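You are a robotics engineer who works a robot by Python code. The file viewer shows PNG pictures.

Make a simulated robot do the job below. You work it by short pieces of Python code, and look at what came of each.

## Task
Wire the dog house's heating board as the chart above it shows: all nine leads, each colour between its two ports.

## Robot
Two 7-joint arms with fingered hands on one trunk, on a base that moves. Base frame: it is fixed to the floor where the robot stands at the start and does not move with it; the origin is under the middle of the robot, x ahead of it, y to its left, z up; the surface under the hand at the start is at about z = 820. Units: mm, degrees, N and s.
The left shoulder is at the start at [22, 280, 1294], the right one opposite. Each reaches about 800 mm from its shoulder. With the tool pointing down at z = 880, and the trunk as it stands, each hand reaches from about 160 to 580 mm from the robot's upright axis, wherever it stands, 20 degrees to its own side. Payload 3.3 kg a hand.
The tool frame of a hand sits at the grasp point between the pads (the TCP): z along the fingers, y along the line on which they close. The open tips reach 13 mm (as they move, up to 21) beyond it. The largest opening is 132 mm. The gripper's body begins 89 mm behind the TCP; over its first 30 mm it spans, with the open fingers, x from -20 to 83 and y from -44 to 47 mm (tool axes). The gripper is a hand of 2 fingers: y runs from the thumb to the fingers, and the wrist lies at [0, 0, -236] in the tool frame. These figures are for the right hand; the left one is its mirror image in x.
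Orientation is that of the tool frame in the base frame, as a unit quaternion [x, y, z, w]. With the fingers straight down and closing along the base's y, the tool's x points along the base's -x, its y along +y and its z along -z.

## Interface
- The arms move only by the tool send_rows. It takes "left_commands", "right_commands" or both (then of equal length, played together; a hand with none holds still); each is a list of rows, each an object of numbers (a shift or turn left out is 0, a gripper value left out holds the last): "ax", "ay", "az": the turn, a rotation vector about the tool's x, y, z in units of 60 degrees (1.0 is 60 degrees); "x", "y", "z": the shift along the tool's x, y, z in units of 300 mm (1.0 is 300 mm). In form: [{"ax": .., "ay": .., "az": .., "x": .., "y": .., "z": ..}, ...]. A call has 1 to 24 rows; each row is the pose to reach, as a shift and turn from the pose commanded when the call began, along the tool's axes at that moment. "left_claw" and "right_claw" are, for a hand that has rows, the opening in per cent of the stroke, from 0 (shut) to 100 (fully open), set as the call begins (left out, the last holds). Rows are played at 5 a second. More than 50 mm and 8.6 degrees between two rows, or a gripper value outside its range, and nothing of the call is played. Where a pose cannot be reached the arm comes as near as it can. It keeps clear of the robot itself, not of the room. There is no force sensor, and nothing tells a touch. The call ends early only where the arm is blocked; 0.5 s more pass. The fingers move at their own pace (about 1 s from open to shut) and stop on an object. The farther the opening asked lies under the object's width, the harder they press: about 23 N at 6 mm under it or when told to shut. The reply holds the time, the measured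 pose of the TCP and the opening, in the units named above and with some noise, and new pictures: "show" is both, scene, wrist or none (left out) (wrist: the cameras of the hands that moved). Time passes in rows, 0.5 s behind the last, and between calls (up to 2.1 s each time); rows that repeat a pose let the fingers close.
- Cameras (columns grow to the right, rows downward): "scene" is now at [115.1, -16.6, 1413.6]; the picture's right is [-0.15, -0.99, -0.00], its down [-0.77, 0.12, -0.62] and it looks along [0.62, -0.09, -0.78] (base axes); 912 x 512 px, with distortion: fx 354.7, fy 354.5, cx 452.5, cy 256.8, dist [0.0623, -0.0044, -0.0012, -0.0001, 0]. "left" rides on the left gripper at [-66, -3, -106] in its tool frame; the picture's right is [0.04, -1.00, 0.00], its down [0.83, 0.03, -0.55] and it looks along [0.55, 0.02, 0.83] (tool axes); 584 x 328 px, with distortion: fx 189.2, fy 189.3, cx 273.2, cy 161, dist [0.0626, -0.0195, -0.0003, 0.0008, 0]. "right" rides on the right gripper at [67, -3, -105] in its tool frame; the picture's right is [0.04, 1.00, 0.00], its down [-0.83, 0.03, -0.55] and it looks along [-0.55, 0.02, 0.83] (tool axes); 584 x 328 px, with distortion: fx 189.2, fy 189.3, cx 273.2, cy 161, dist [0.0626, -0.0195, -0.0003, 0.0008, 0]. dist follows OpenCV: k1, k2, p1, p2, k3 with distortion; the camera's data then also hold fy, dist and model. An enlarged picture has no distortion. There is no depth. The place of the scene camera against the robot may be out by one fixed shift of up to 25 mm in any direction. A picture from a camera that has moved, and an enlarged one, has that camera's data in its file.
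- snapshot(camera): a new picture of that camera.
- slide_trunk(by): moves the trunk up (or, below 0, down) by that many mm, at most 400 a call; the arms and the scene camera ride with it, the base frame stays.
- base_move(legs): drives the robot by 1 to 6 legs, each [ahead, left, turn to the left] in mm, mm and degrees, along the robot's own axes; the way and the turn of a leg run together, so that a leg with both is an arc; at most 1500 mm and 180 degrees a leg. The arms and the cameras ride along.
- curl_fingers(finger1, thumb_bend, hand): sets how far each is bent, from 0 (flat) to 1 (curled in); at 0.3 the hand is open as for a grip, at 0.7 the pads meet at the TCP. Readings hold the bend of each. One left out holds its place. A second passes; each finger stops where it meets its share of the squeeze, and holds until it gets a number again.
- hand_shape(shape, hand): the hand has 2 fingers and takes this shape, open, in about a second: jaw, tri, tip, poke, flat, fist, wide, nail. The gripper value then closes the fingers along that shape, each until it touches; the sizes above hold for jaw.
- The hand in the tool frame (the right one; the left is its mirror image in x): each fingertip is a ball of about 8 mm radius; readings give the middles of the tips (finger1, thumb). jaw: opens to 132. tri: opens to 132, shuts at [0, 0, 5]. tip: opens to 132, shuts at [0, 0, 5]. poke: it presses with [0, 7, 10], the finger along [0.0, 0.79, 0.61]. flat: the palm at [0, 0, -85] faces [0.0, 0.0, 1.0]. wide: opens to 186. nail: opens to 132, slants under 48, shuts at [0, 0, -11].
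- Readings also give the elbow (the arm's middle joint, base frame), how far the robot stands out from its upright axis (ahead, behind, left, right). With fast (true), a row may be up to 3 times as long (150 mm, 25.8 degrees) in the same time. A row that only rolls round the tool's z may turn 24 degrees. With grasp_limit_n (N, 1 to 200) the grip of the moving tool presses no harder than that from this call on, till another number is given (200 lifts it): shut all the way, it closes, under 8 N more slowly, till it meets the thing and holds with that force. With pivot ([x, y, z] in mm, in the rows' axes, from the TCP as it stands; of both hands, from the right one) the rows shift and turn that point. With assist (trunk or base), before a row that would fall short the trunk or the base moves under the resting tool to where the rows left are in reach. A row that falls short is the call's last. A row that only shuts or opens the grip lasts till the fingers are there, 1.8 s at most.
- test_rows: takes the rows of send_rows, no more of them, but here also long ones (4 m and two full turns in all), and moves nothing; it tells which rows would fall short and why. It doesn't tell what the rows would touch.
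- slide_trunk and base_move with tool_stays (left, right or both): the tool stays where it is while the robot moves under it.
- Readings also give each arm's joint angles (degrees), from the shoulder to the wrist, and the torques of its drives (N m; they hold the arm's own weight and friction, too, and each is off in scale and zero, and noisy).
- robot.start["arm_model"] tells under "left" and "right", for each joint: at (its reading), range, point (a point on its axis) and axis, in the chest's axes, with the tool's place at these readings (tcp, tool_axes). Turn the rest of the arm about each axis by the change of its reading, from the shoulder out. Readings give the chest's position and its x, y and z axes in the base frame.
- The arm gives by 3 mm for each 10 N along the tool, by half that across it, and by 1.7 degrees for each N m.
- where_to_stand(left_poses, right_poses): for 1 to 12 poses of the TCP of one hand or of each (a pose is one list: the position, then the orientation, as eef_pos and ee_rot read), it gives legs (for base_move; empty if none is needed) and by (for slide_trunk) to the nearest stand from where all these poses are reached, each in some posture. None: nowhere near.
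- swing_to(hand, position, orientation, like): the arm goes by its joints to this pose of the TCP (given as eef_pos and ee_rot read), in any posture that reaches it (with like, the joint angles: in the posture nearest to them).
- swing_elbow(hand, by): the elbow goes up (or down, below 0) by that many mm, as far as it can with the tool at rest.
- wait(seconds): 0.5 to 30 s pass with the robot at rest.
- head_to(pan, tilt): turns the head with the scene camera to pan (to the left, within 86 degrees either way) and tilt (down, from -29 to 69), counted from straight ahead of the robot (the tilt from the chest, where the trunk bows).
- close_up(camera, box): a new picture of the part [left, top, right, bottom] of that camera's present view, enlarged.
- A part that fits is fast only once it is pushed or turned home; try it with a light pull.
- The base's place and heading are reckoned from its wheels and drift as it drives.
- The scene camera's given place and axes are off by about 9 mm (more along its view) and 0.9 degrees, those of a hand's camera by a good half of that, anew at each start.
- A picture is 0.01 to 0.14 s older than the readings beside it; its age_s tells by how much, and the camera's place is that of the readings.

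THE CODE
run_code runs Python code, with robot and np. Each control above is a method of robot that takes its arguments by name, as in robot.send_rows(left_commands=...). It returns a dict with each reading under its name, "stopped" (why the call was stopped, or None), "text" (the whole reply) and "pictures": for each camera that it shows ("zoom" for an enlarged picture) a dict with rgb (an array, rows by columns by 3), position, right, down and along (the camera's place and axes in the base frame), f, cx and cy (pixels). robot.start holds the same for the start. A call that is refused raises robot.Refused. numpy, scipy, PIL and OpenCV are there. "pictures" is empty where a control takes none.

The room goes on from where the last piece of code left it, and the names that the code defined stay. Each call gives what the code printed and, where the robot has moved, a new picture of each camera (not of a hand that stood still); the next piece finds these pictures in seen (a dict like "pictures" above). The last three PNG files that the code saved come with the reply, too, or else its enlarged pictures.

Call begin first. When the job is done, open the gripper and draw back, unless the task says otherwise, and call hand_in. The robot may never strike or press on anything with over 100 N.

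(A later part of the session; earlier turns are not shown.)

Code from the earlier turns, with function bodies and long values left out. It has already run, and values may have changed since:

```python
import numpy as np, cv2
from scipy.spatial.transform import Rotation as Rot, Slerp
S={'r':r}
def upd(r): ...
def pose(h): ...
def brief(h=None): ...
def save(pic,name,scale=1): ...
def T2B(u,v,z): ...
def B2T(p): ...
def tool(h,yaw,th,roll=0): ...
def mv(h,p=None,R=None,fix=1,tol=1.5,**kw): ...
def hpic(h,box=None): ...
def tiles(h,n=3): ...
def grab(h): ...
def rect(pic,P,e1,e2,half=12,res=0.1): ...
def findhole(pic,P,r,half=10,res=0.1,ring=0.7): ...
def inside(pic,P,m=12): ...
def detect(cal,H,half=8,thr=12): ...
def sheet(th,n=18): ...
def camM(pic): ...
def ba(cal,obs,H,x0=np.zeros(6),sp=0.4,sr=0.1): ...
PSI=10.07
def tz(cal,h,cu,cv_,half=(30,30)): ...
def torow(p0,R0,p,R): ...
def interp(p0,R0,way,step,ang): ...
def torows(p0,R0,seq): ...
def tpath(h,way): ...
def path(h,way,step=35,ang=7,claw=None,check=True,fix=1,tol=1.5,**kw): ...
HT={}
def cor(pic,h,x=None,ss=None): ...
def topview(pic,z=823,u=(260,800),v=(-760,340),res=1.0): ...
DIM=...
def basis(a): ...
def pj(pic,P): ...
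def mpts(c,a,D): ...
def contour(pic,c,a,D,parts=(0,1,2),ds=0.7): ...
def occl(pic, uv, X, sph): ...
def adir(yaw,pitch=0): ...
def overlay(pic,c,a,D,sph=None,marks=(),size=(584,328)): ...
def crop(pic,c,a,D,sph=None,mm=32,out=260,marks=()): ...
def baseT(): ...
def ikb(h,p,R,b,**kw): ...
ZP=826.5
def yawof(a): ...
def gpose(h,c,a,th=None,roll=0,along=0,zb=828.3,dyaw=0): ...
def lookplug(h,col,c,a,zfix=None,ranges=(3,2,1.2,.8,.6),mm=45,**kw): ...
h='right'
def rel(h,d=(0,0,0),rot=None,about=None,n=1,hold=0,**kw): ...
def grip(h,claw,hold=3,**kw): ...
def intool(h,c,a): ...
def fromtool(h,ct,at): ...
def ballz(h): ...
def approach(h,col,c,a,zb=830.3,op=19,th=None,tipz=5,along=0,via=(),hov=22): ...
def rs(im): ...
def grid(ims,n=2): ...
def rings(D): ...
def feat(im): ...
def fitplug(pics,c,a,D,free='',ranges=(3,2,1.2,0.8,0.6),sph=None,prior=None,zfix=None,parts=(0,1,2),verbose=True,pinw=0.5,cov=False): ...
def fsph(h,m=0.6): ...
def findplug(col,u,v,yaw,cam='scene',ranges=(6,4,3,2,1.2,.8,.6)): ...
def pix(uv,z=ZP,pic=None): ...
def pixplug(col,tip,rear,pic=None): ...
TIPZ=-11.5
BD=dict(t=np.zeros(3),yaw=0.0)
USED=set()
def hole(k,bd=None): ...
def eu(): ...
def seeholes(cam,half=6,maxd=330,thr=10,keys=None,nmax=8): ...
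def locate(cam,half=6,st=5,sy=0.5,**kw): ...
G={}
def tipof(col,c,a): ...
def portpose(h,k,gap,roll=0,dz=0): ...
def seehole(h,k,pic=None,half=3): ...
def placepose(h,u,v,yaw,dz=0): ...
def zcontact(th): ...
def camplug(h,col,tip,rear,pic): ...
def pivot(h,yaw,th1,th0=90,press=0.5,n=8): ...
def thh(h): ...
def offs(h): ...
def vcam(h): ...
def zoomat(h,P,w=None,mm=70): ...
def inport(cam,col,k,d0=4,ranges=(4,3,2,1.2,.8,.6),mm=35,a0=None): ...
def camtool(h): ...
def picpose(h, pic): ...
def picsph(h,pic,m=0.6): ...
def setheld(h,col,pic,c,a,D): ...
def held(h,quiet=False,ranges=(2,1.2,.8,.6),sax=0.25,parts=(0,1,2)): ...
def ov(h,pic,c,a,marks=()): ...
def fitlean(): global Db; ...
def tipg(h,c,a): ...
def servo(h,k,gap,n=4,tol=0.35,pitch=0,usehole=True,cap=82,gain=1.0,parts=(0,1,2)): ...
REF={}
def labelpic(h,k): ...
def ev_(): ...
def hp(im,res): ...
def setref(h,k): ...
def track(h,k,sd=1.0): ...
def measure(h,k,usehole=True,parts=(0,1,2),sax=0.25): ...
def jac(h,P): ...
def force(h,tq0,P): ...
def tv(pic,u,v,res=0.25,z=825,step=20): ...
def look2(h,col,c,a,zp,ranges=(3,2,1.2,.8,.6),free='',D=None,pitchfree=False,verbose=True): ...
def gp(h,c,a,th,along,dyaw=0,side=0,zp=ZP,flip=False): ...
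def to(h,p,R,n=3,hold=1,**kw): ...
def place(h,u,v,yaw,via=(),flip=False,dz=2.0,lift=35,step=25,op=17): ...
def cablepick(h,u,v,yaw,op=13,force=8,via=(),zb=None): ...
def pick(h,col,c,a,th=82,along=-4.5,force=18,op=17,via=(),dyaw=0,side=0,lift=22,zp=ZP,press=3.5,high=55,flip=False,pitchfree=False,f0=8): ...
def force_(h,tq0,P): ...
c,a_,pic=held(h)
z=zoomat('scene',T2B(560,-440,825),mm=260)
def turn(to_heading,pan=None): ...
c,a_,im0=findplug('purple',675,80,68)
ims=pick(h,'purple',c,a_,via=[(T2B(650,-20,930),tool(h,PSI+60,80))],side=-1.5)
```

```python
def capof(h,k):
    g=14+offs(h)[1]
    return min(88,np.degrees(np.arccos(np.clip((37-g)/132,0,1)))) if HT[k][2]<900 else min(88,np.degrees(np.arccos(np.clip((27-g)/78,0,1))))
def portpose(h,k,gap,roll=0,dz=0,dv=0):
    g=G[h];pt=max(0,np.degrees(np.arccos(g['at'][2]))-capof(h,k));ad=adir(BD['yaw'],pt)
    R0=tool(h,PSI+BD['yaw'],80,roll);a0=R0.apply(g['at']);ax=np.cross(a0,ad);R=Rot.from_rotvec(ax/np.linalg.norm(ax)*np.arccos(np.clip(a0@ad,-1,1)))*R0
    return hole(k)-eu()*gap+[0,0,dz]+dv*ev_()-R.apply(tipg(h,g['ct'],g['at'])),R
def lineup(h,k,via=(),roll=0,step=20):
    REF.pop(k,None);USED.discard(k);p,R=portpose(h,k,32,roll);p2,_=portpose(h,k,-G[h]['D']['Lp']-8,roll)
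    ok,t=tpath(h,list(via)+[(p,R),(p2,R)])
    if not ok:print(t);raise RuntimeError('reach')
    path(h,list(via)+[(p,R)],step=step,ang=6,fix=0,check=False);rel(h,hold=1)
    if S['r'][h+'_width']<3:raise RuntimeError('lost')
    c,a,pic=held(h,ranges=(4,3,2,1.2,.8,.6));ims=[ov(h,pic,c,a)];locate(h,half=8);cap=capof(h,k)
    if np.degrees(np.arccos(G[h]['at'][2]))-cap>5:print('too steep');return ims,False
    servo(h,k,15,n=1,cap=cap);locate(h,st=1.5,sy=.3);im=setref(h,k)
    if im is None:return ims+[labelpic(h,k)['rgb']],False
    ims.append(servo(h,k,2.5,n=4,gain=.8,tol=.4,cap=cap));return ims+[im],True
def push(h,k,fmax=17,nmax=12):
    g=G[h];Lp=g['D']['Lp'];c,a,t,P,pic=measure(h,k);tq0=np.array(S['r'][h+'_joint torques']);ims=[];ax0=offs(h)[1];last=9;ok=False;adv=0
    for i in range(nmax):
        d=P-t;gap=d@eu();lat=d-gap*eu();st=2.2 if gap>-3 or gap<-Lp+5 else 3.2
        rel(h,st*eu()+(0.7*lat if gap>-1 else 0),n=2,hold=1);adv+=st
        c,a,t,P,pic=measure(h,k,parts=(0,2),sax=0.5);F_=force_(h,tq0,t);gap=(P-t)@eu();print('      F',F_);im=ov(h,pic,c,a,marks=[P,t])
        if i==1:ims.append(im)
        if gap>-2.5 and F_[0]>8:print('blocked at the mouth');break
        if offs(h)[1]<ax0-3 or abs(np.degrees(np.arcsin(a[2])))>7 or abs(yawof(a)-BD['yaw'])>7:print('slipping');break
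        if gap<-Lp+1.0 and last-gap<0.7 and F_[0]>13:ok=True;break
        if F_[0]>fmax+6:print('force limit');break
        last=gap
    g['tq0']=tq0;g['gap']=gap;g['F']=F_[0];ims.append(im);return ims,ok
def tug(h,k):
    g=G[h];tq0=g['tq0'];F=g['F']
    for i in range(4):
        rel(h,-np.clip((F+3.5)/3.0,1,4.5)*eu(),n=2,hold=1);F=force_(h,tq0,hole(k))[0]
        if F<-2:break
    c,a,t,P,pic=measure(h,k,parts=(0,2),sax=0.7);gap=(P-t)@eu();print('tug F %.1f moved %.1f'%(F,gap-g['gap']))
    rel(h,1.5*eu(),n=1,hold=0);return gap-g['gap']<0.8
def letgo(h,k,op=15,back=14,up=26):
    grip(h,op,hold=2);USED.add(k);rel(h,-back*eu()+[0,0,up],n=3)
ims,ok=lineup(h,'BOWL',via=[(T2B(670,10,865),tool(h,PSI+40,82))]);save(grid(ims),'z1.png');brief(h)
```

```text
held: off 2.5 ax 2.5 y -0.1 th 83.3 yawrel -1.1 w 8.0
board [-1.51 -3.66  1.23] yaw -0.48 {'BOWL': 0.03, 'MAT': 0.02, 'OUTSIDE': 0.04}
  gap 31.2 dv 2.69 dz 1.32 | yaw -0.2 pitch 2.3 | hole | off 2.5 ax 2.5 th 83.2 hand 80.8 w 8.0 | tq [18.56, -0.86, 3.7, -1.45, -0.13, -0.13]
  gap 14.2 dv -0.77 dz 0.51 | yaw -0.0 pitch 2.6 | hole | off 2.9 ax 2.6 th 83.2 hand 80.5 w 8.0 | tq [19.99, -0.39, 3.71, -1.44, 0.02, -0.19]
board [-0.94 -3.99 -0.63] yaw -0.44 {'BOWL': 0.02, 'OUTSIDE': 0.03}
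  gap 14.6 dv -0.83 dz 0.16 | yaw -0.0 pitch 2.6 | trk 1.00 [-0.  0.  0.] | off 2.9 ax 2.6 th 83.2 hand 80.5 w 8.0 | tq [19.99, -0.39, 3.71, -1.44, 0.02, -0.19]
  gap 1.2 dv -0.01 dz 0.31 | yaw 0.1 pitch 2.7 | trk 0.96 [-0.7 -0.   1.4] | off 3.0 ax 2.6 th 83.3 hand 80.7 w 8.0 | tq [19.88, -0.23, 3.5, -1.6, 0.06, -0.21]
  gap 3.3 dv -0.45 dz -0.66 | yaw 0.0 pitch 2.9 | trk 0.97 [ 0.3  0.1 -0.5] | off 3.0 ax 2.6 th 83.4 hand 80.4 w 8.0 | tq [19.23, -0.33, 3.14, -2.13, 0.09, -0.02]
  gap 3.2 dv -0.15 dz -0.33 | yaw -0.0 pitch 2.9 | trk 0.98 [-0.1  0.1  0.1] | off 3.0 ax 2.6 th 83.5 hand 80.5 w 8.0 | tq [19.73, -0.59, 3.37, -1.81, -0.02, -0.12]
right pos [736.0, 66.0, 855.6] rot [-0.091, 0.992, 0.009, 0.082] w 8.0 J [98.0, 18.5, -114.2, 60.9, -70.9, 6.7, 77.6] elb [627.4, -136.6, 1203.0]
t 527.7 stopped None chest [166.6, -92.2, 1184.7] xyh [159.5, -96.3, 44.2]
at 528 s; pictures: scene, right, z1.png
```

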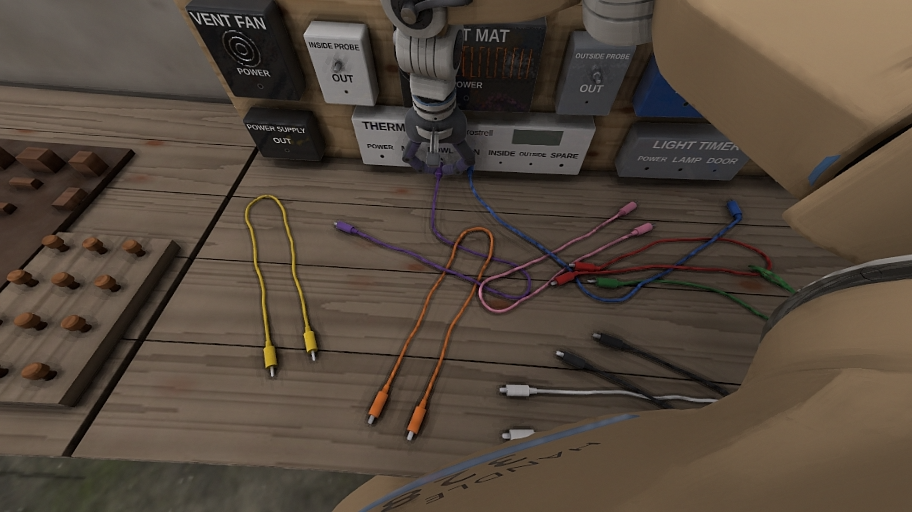

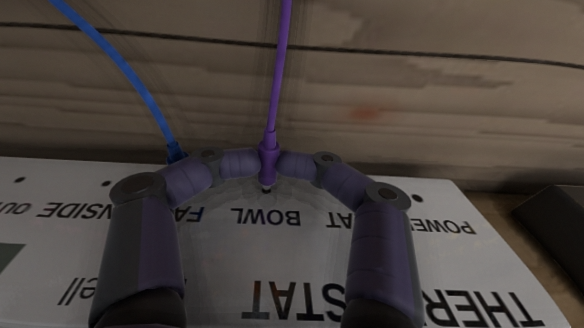

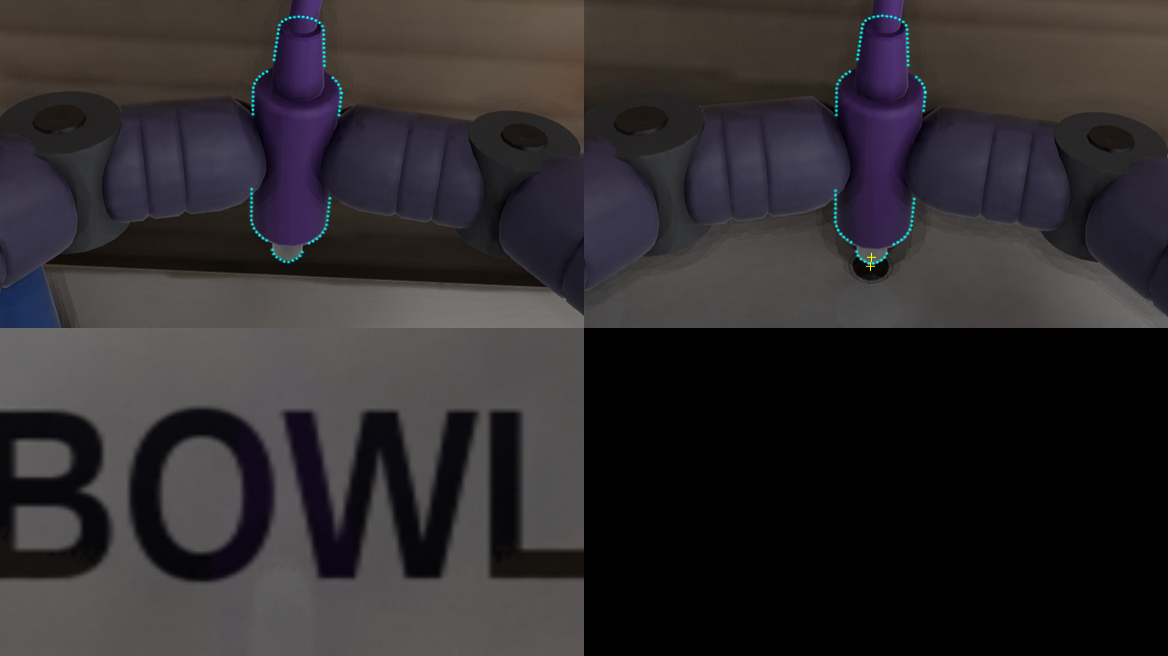

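```python
def finish(h,k,**kw):
    ims,ok=push(h,k)
    if ok and tug(h,k):letgo(h,k,**kw);print('SEATED',k);ims.append(zoomat(h,hole(k)-12*eu(),mm=45)['rgb'])
    else:print('NOT SEATED')
    save(grid(ims),'z1.png');return ok
finish(h,'BOWL');
```

```text
gap 3.2 dv -0.15 dz -0.34 | yaw -0.0 pitch 2.8 | trk 0.98 [-0.  0.  0.] | off 3.0 ax 2.6 th 83.4 hand 80.5 w 8.0 | tq [19.73, -0.59, 3.37, -1.81, -0.02, -0.12]
  gap 0.1 dv 0.48 dz 0.42 | yaw 0.2 pitch 2.5 | trk 0.95 [ 1.3  0.4 -0.6] | off 3.4 ax 2.9 th 83.1 hand 80.5 w 8.0 | tq [20.11, -1.04, 3.4, -2.16, -0.14, -0.03]
      F [-0.62 -0.22  0.94]
  gap -0.4 dv -0.16 dz 1.15 | yaw -0.2 pitch 0.6 | trk 0.96 [-0.4  0.1  1.2] | off 3.4 ax 2.9 th 81.2 hand 80.5 w 7.9 | tq [19.73, -0.36, 3.37, -1.56, 0.06, -0.23]
      F [ 0.45  0.09 -0.19]
  gap -1.9 dv -0.21 dz 1.12 | yaw -0.5 pitch -4.0 | trk 0.96 [-0.2 -0.2 -0.1] | off 3.5 ax 2.7 th 76.6 hand 80.5 w 7.9 | tq [20.74, -0.61, 3.05, -3.07, 0.32, -0.71]
      F [2.91 0.49 0.03]
  gap -3.3 dv -0.21 dz 1.08 | yaw -0.7 pitch -3.4 | trk 0.96 [-0.5  0.6 -0.7] | off 3.5 ax 2.5 th 77.2 hand 80.5 w 6.9 | tq [21.43, -0.08, 2.83, -4.12, 0.68, -1.5]
      F [ 6.49  0.92 -0.11]
  gap -5.3 dv -0.24 dz 1.25 | yaw -1.3 pitch -3.4 | trk 0.96 [ 0.7 -0.7  0.3] | off 3.6 ax 2.4 th 77.3 hand 80.5 w 7.2 | tq [23.97, 0.39, 2.68, -5.61, 1.19, -2.34]
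      F [10.03  1.4   2.22]
  gap -6.2 dv -0.23 dz 1.26 | yaw -2.4 pitch -2.0 | trk 0.96 [-0.2  0.9 -0. ] | off 3.9 ax 2.1 th 78.6 hand 80.7 w 6.9 | tq [24.1, 1.38, 2.44, -6.64, 2.17, -3.15]
      F [15.25  3.36 -0.54]
  gap -9.8 dv 0.05 dz 1.28 | yaw -2.3 pitch -1.1 | trk 0.98 [ 0.2 -0.7  0. ] | off 3.8 ax 2.1 th 79.6 hand 80.5 w 6.9 | tq [23.48, 0.43, 2.56, -5.14, 1.68, -2.38]
      F [11.25  2.51  0.08]
  gap -10.3 dv -0.01 dz 1.35 | yaw -1.3 pitch -0.5 | trk 0.97 [-1.1 -0.3 -0.6] | off 4.3 ax 1.9 th 80.4 hand 80.7 w 6.9 | tq [25.77, 1.24, 2.04, -7.99, 2.5, -3.77]
      F [17.71  3.24  1.21]
  gap -9.9 dv -0.03 dz 1.00 | yaw -1.3 pitch 0.1 | trk 0.98 [-0.4 -0.5  0.7] | off 3.8 ax 2.9 th 80.7 hand 80.4 w 6.3 | tq [19.89, -1.57, 4.14, -0.01, 0.05, 1.03]
tug F -4.7 moved 0.4
SEATED BOWL
at 539 s; pictures: scene, right, z1.png
```

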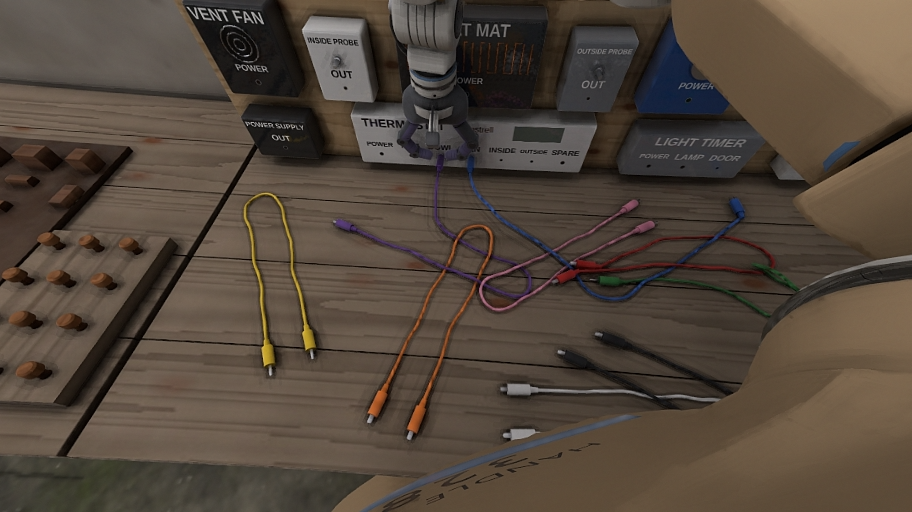

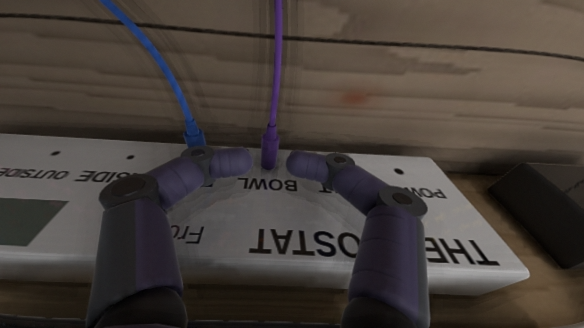

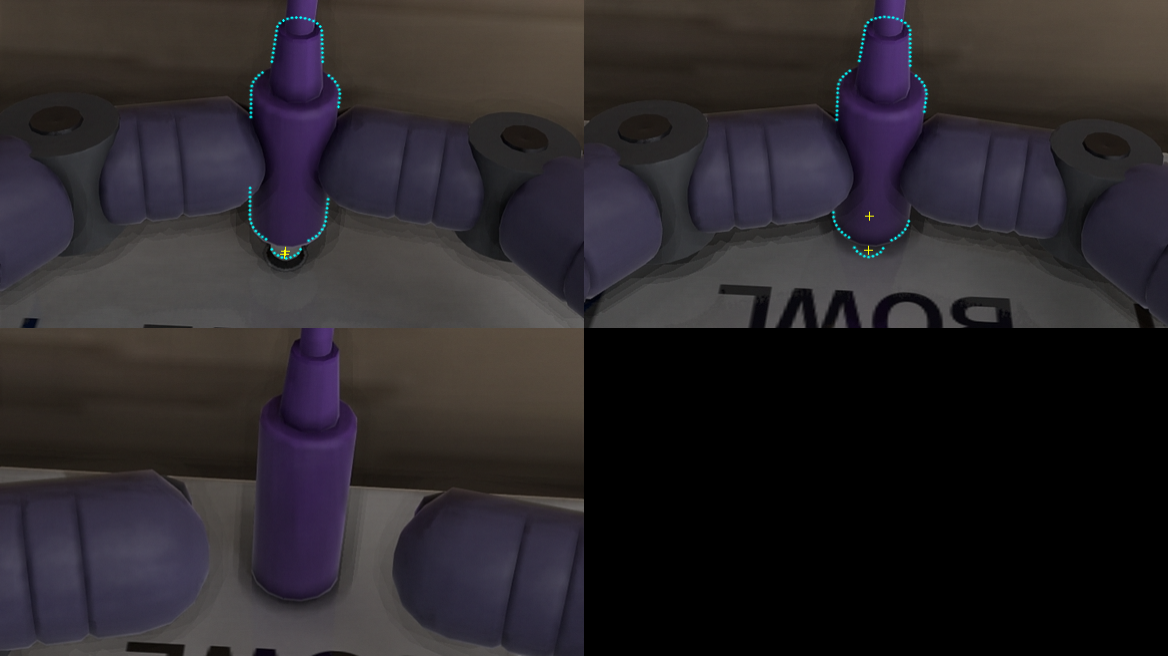

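```python
DZB={'right':0.8,'left':0.0}
def tipg(h,c,a):return c+a*(14+G[h]['D']['Lp'])+np.array([0,0,DZB[h]])*(abs(np.linalg.norm(c)>200))
path(h,[(T2B(660,-90,930),tool(h,PSI+20,78))])
turn(6,pan=-20)
locate('scene',half=9,keys=['MAT','TPOWER','heat','oprobe','SPARE','OUTSIDE','warmer'])
path(h,[(T2B(640,-520,900),tool(h,PSI,80))]);rel(h,hold=1)
c,a_,im0=findplug('blue',712,-568,0,cam=h)
ims=pick(h,'blue',c,a_,high=40)
save(grid(ims),'z1.png');brief(h)
```

```text
base [ 139.3 -127.5    6.1] None
board [-0.33  0.22  0.14] yaw -0.13 {'heat': 0.48, 'oprobe': 0.12, 'OUTSIDE': 0.29, 'SPARE': 0.31, 'MAT': 0.13, 'TPOWER': 0.27}
fit c [ 712.55 -569.6   826.5 ] yaw 0.1 pitch 0.0 {} n 66 inl 0.77
fit c [ 712.33 -569.58  826.52] yaw 0.7 pitch 0.2 {} n 171 inl 0.96
down: err [1.32 0.08 0.61] F [-0.23  0.48 -7.48]
fit c [ 710.12 -568.85  826.5 ] yaw 0.8 pitch 0.0 {'R': 6.43, 'r1': 4.12, 'r2': 3.03} n 112 inl 0.94
closed: off 0.6 ax 3.7 w 10.7
  held: off 2.0 ax 3.9 y 0.2 th 81.7 yawrel -0.3 w 7.1
right pos [798.0, -438.6, 840.2] rot [-0.098, 0.993, 0.004, 0.069] w 7.1 J [97.2, 36.5, -128.7, 41.4, -59.5, 26.3, 18.2] elb [544.4, -440.8, 1190.2]
t 555.4 stopped None chest [169.8, -97.4, 1183.0] xyh [159.5, -101.1, 16.2]
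at 556 s; pictures: scene, right, left, z1.png
```

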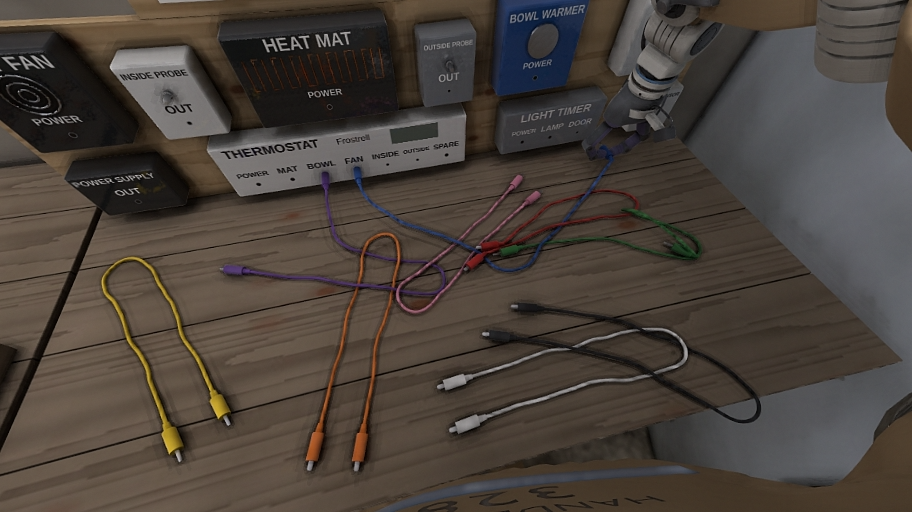

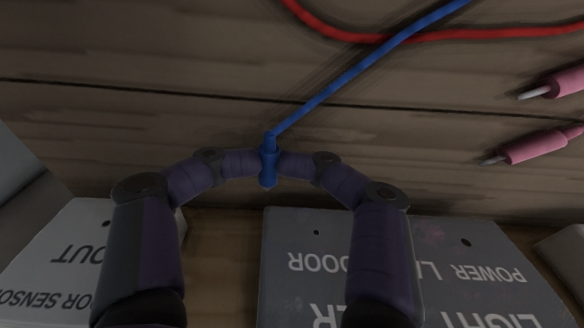

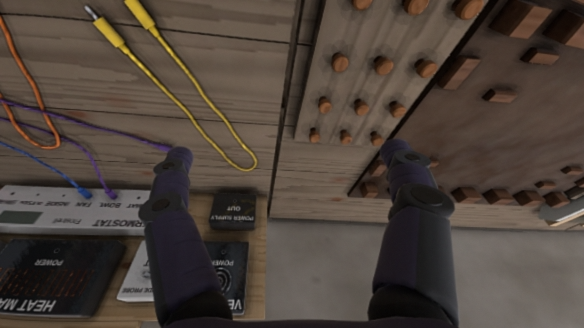

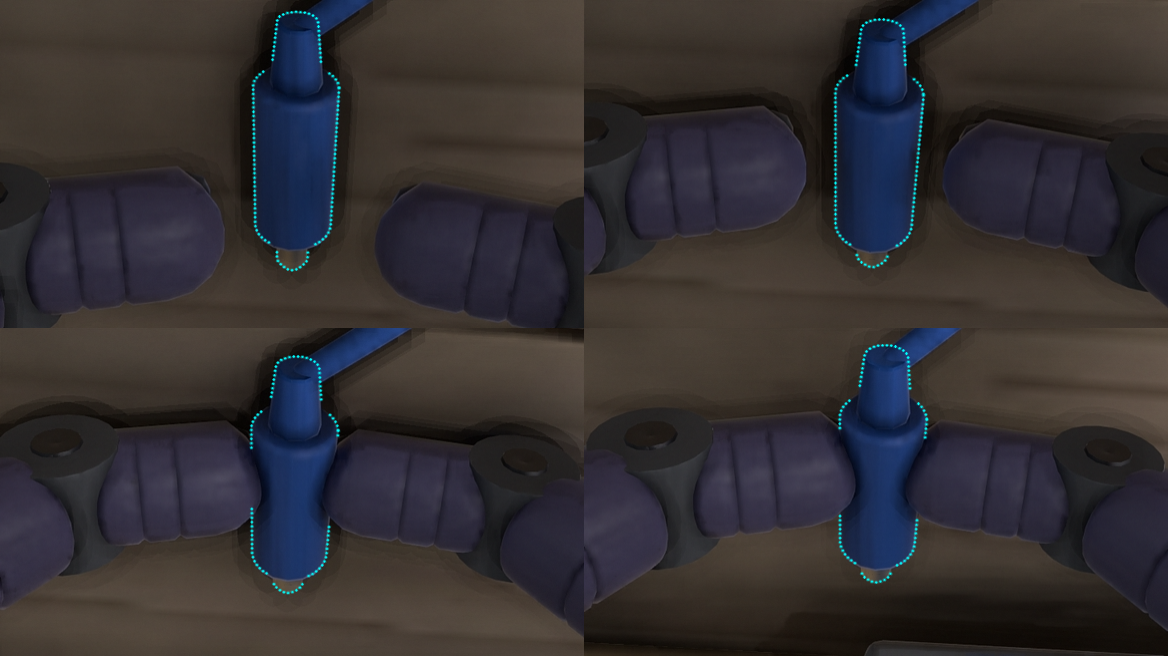

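```python
path(h,[(T2B(680,-520,920),tool(h,PSI+5,80)),(T2B(660,-400,950),tool(h,PSI+15,80)),(T2B(650,-250,950),tool(h,PSI+35,80))],step=22)
held(h);
```

```text
held: off 2.4 ax 4.0 y 0.1 th 81.4 yawrel -0.1 w 6.4
at 561 s; pictures: scene, right, 1514_zoom.png
```

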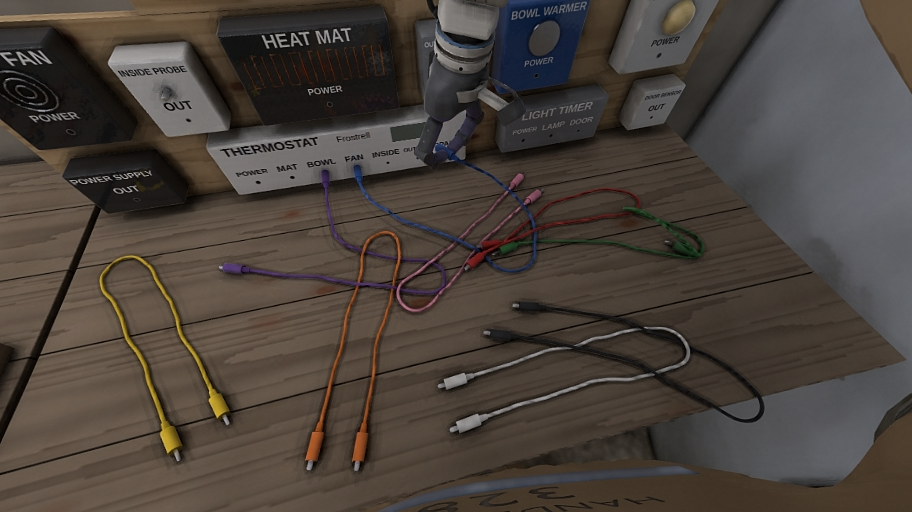

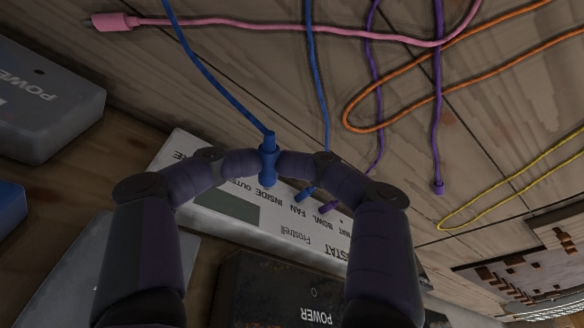

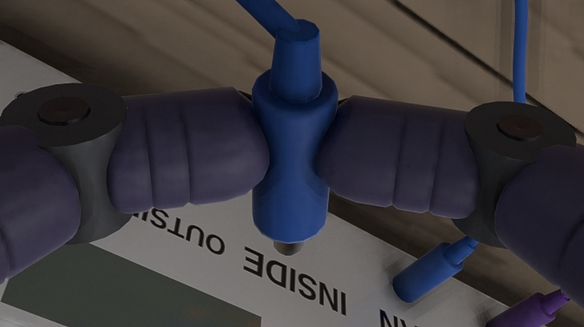

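```python
turn(20);s1=hpic('scene');turn(33,pan=-35);print(B2T(pose(h)[0]));held(h)
save(zoomat('scene',T2B(580,-280,825),mm=200),'z1.png')
```

```text
base [ 138.3 -126.3   19.7] None
base [ 141.6 -127.6   33.3] None
[651.2   -4.74 949.8 ]
  held: off 2.4 ax 4.0 y 0.1 th 81.5 yawrel -0.3 w 6.3
at 565 s; pictures: scene, right, left, z1.png
```

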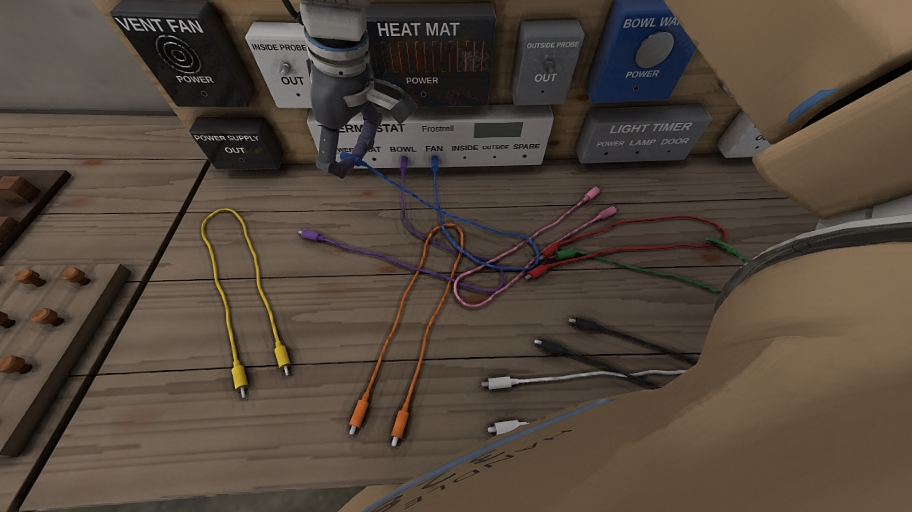

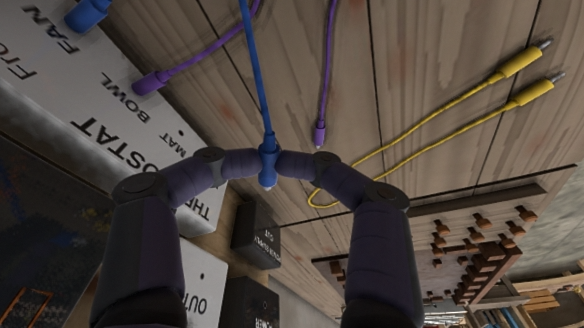

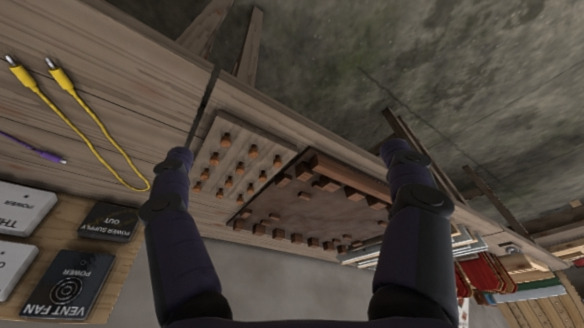

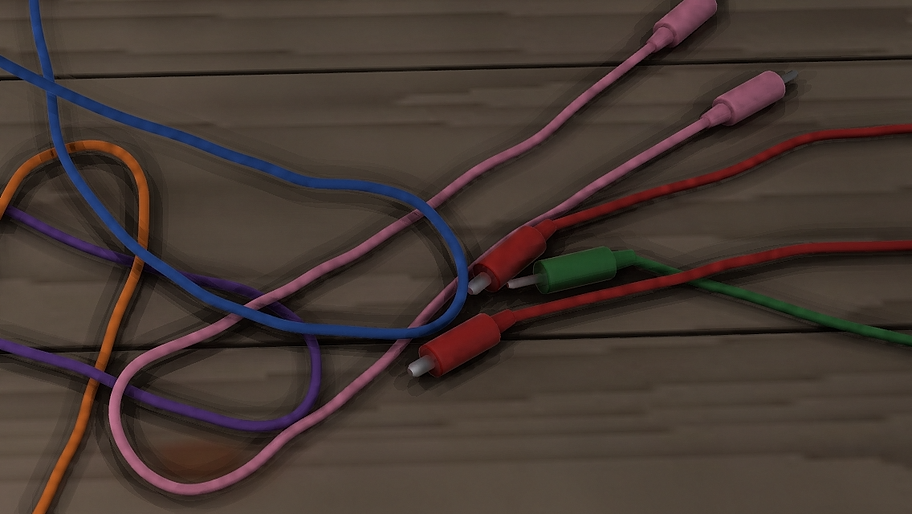

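```python
path(h,[(T2B(680,-110,960),tool(h,PSI+10,78))],step=25)
turn(14,pan=-25);print(B2T(pose(h)[0]))
path(h,[(T2B(695,-420,950),tool(h,PSI-40,80))],step=25)
place(h,690,-690,-75,via=[(T2B(700,-600,900),tool(h,PSI-70,82))],step=22,lift=50)
path(h,[(T2B(620,-520,950),tool(h,PSI+10,78))]);brief(h)
```

```text
base [ 140.8 -127.2   14. ] None
[ 656.21 -284.22  958.9 ]
NOT IN REACH: right hand would fall short: row 6, 7 (row 6: joint 3 at its end (1 is at the shoulder); short by 26.0 mm and 2.0 degrees; another posture of the arm reaches the last pose; with assist the robot looks for a place from which the rows are in reach)
right fingertips at the last pose, as now bent (base frame): [[808.0, -551.0, 831.0], [788.0, -561.0, 832.0]]
Traceback (most recent call last):
  File "code92", line 5, in <module>
    place(h,690,-690,-75,via=[(T2B(700,-600,900),tool(h,PSI-70,82))],step=22,lift=50)
    ~~~~~^^^^^^^^^^^^^^^^^^^^^^^^^^^^^^^^^^^^^^^^^^^^^^^^^^^^^^^^^^^^^^^^^^^^^^^^^^^^
  File "code79", line 6, in place
    path(h,list(via)+[(p+[0,0,25],R),(p,R)],step=step,ang=7,fix=0);rel(h,hold=1)
    ~~~~^^^^^^^^^^^^^^^^^^^^^^^^^^^^^^^^^^^^^^^^^^^^^^^^^^^^^^^^^^
  File "code23", line 23, in path
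    if not ok: print('NOT IN REACH:',t);raise RuntimeError('reach')
                                        ^^^^^^^^^^^^^^^^^^^^^^^^^^^
RuntimeError: reach
at 573 s; pictures: scene, right, left
```

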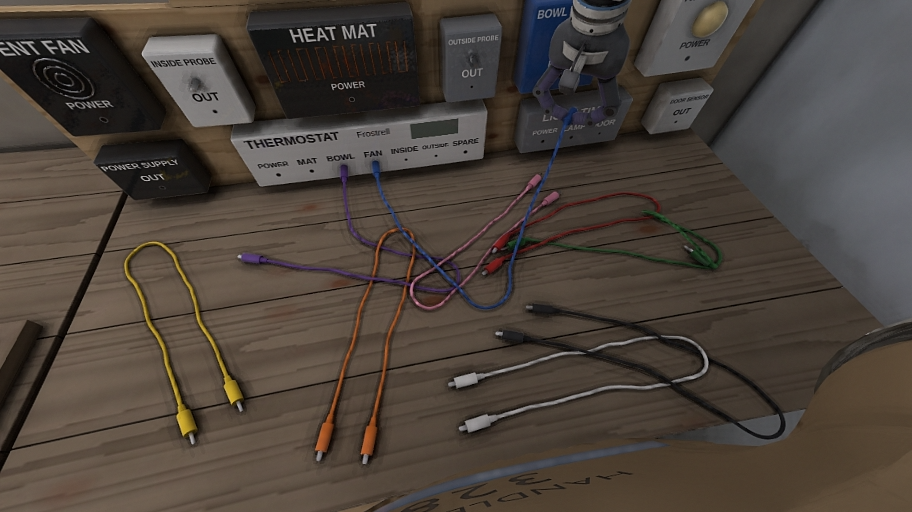

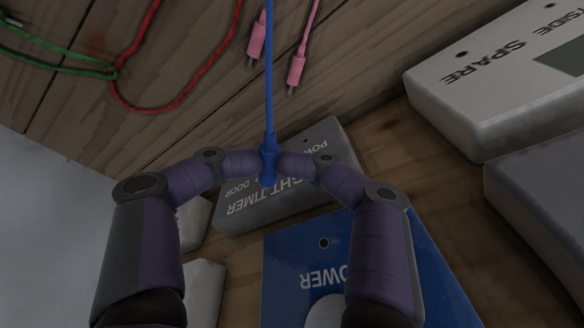

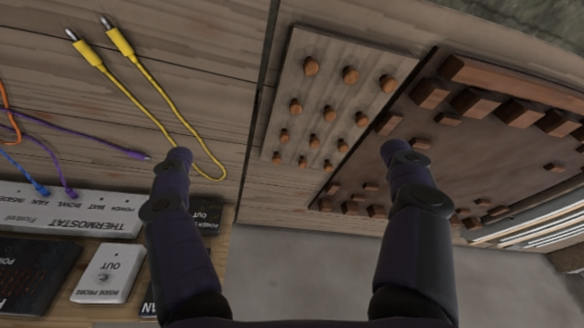

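```python
def stand(u,v,hd,pan=None):
    u0,v0,h0=baseT();d=Rot.from_euler('z',-h0,degrees=True).apply([u-u0,v-v0,0]);legs=[]
    if np.hypot(d[0],d[1])>6:legs.append([float(d[0]),float(d[1]),0])
    if abs(hd-h0)>1:legs.append([0,0,float(hd-h0)])
    r=upd(robot.base_move(legs=legs));print('base',np.round(baseT(),1),r['stopped'])
    if pan is not None:upd(robot.head_to(pan=pan,tilt=56))
path(h,[(T2B(650,-440,950),tool(h,PSI-40,80))],step=25)
stand(138,-195,16);print(B2T(pose(h)[0]))
locate('scene',half=9,keys=['MAT','TPOWER','heat','oprobe','SPARE','OUTSIDE','supply'])
place(h,682,-685,-60,via=[(T2B(680,-600,900),tool(h,PSI-55,82))],step=22,lift=50)
path(h,[(T2B(620,-520,950),tool(h,PSI+10,78))]);brief(h)
```

```text
base [ 137.7 -197.2   15.8] None
[ 656.2  -491.91  946.9 ]
board [-0.37 -1.26 -0.07] yaw -0.15 {'oprobe': 0.15, 'heat': 0.47, 'OUTSIDE': 0.12, 'SPARE': 0.13, 'MAT': 0.11, 'TPOWER': 0.15, 'supply': 0.22}
placing, w 5.7
right pos [701.7, -403.8, 949.7] rot [-0.174, 0.979, 0.016, 0.105] w 22.4 J [128.7, 68.6, -120.2, 113.4, -81.1, 4.4, 48.5] elb [530.5, -593.6, 1249.2]
t 586.2 stopped None chest [178.8, -164.3, 1179.5] xyh [170.0, -169.8, 25.8]
at 586 s; pictures: scene, right, left, 1543_zoom.png, 1544_zoom.png, 1545_zoom.png
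```

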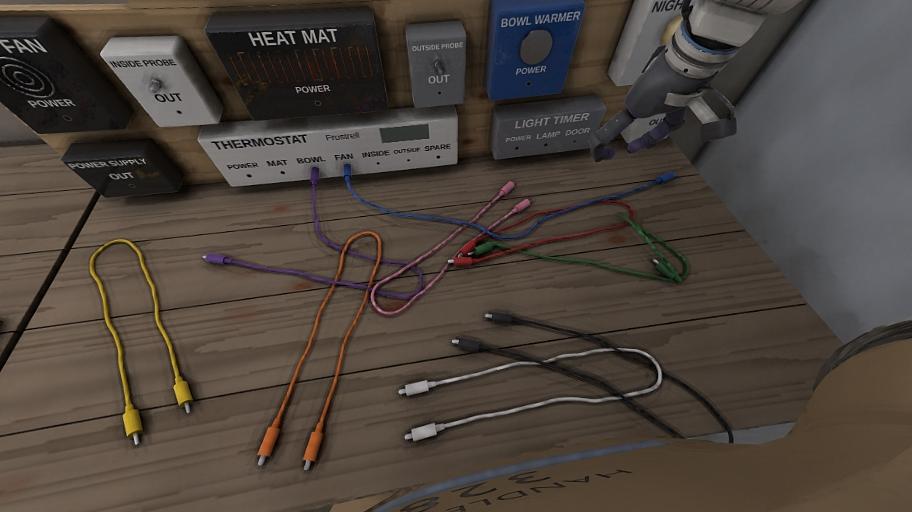

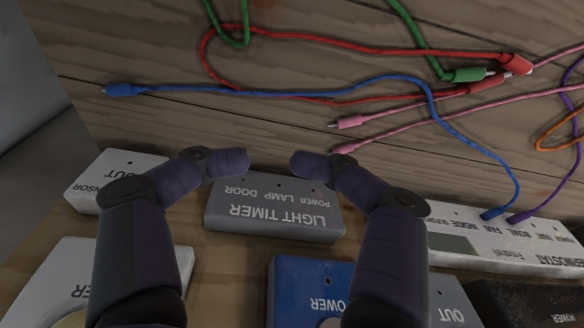

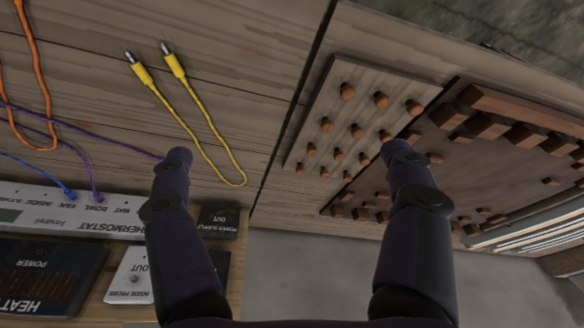

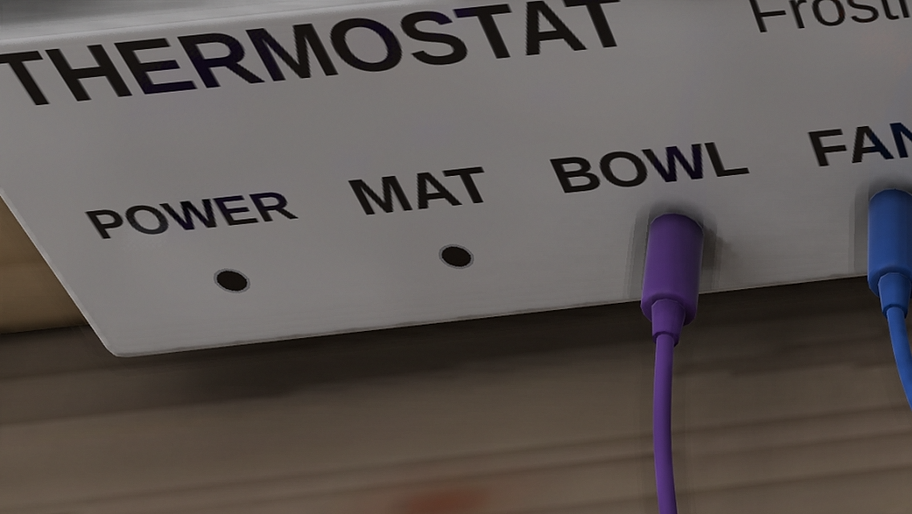

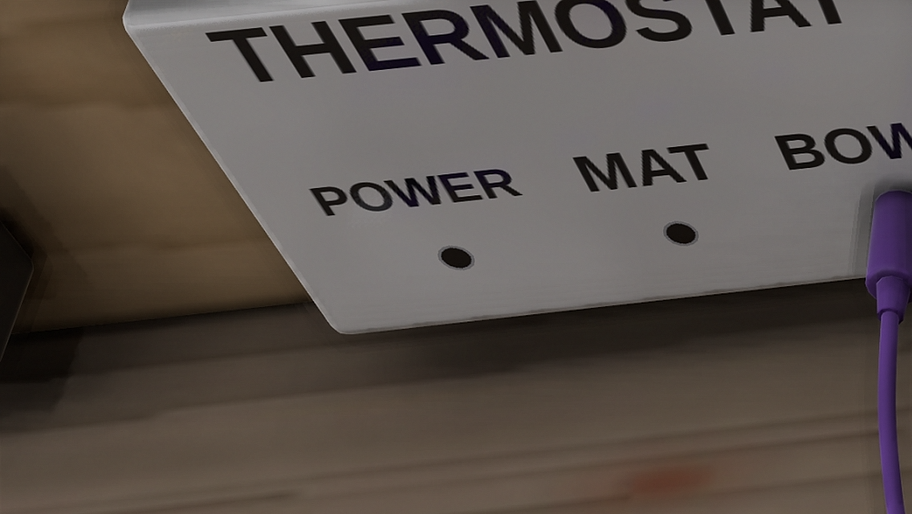

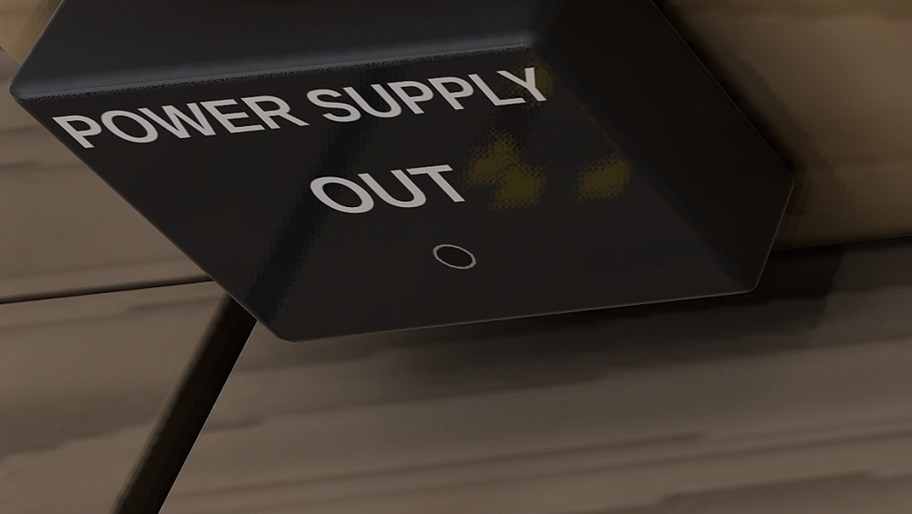

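```python
import inspect
brief()
print(baseT())
p=cor(hpic('scene'),'scene')
im=topview(p)
save(p,'z0.png')
try:
    save(im,'z1.png')
except Exception as e:
    print(e, type(im))
```

```text
left pos [286.8, 327.1, 1019.9] rot [0.964, 0.23, 0.128, -0.028] w 131.8 J [154.2, 68.0, -127.2, 134.2, -84.2, 17.0, 62.4] elb [24.6, 362.9, 1289.1]
right pos [701.7, -403.8, 949.7] rot [-0.174, 0.979, 0.016, 0.105] w 22.4 J [128.7, 68.6, -120.2, 113.4, -81.1, 4.4, 48.5] elb [530.5, -593.6, 1249.2]
t 586.2 stopped None chest [178.8, -164.3, 1179.5] xyh [170.0, -169.8, 25.8]
(np.float64(137.6913906419417), np.float64(-196.9089153468888), 15.73)
at 586 s; pictures: z0.png, z1.png
```

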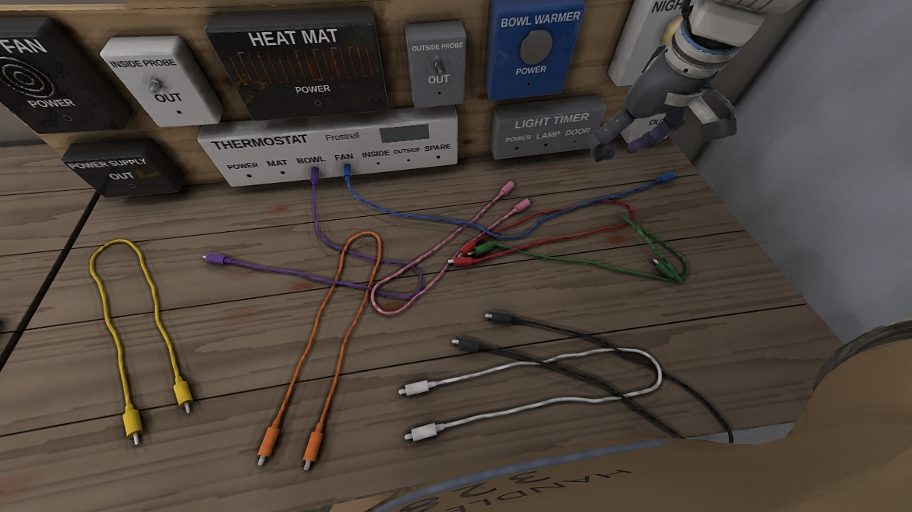

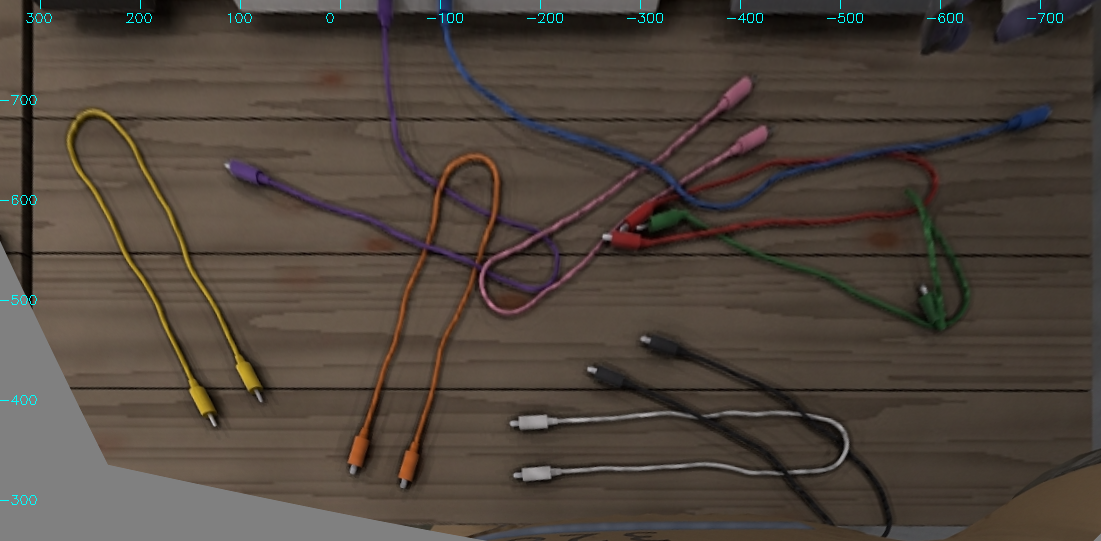

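```python
print(DIM, TIPZ, BD, DZB)
z=zoomat('scene',T2B(565,-300,826),mm=90)
save(z,'z0.png'); save(tv(z,(500,640),(-400,-220),res=0.2),'z1.png')
```

```text
{'red': {'R': 6.42, 'L': 28.0, 'rp': 2.7, 'Lp': 8.9, 'Lr': 10.0, 'r1': 3.92, 'r2': 2.9, 'ch': 0.6, 'tp': 1.6, 'tr': 1.1}, 'blue': {'R': 6.42, 'L': 28.0, 'rp': 2.7, 'Lp': 8.9, 'Lr': 10.0, 'r1': 3.92, 'r2': 2.9, 'ch': 0.6, 'tp': 1.6, 'tr': 1.1}, 'yellow': {'R': 6.42, 'L': 28.0, 'rp': 1.72, 'Lp': 13.4, 'Lr': 10.0, 'r1': 3.92, 'r2': 2.9, 'ch': 0.6, 'tp': 1.6, 'tr': 0.8}, 'orange': {'R': 6.42, 'L': 28.0, 'rp': 2.7, 'Lp': 8.9, 'Lr': 10.0, 'r1': 3.92, 'r2': 2.9, 'ch': 0.6, 'tp': 1.6, 'tr': 1.1}, 'purple': {'R': 6.42, 'L': 28.0, 'rp': 2.7, 'Lp': 8.9, 'Lr': 10.0, 'r1': 3.92, 'r2': 2.9, 'ch': 0.6, 'tp': 1.6, 'tr': 1.1}, 'green': {'R': 6.42, 'L': 28.0, 'rp': 1.72, 'Lp': 13.4, 'Lr': 10.0, 'r1': 3.92, 'r2': 2.9, 'ch': 0.6, 'tp': 1.6, 'tr': 0.8}, 'black': {'R': 6.42, 'L': 28.0, 'rp': 2.7, 'Lp': 8.9, 'Lr': 10.0, 'r1': 3.92, 'r2': 2.9, 'ch': 0.6, 'tp': 1.6, 'tr': 1.1}, 'pink': {'R': 6.42, 'L': 28.0, 'rp': 1.72, 'Lp': 13.4, 'Lr': 10.0, 'r1': 3.92, 'r2': 2.9, 'ch': 0.6, 'tp': 1.6, 'tr': 0.8}, 'white': {'R': 6.42, 'L': 28.0, 'rp': 2.7, 'Lp': 8.9, 'Lr': 10.0, 'r1': 3.92, 'r2': 2.9, 'ch': 0.6, 'tp': 1.6, 'tr': 1.1}} -11.5 {'t': array([-0.14, -1.31, -0.07]), 'yaw': np.float64(-0.15454003526013585)} {'right': 0.8, 'left': 0.0}
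at 586 s; pictures: z0.png, z1.png
```

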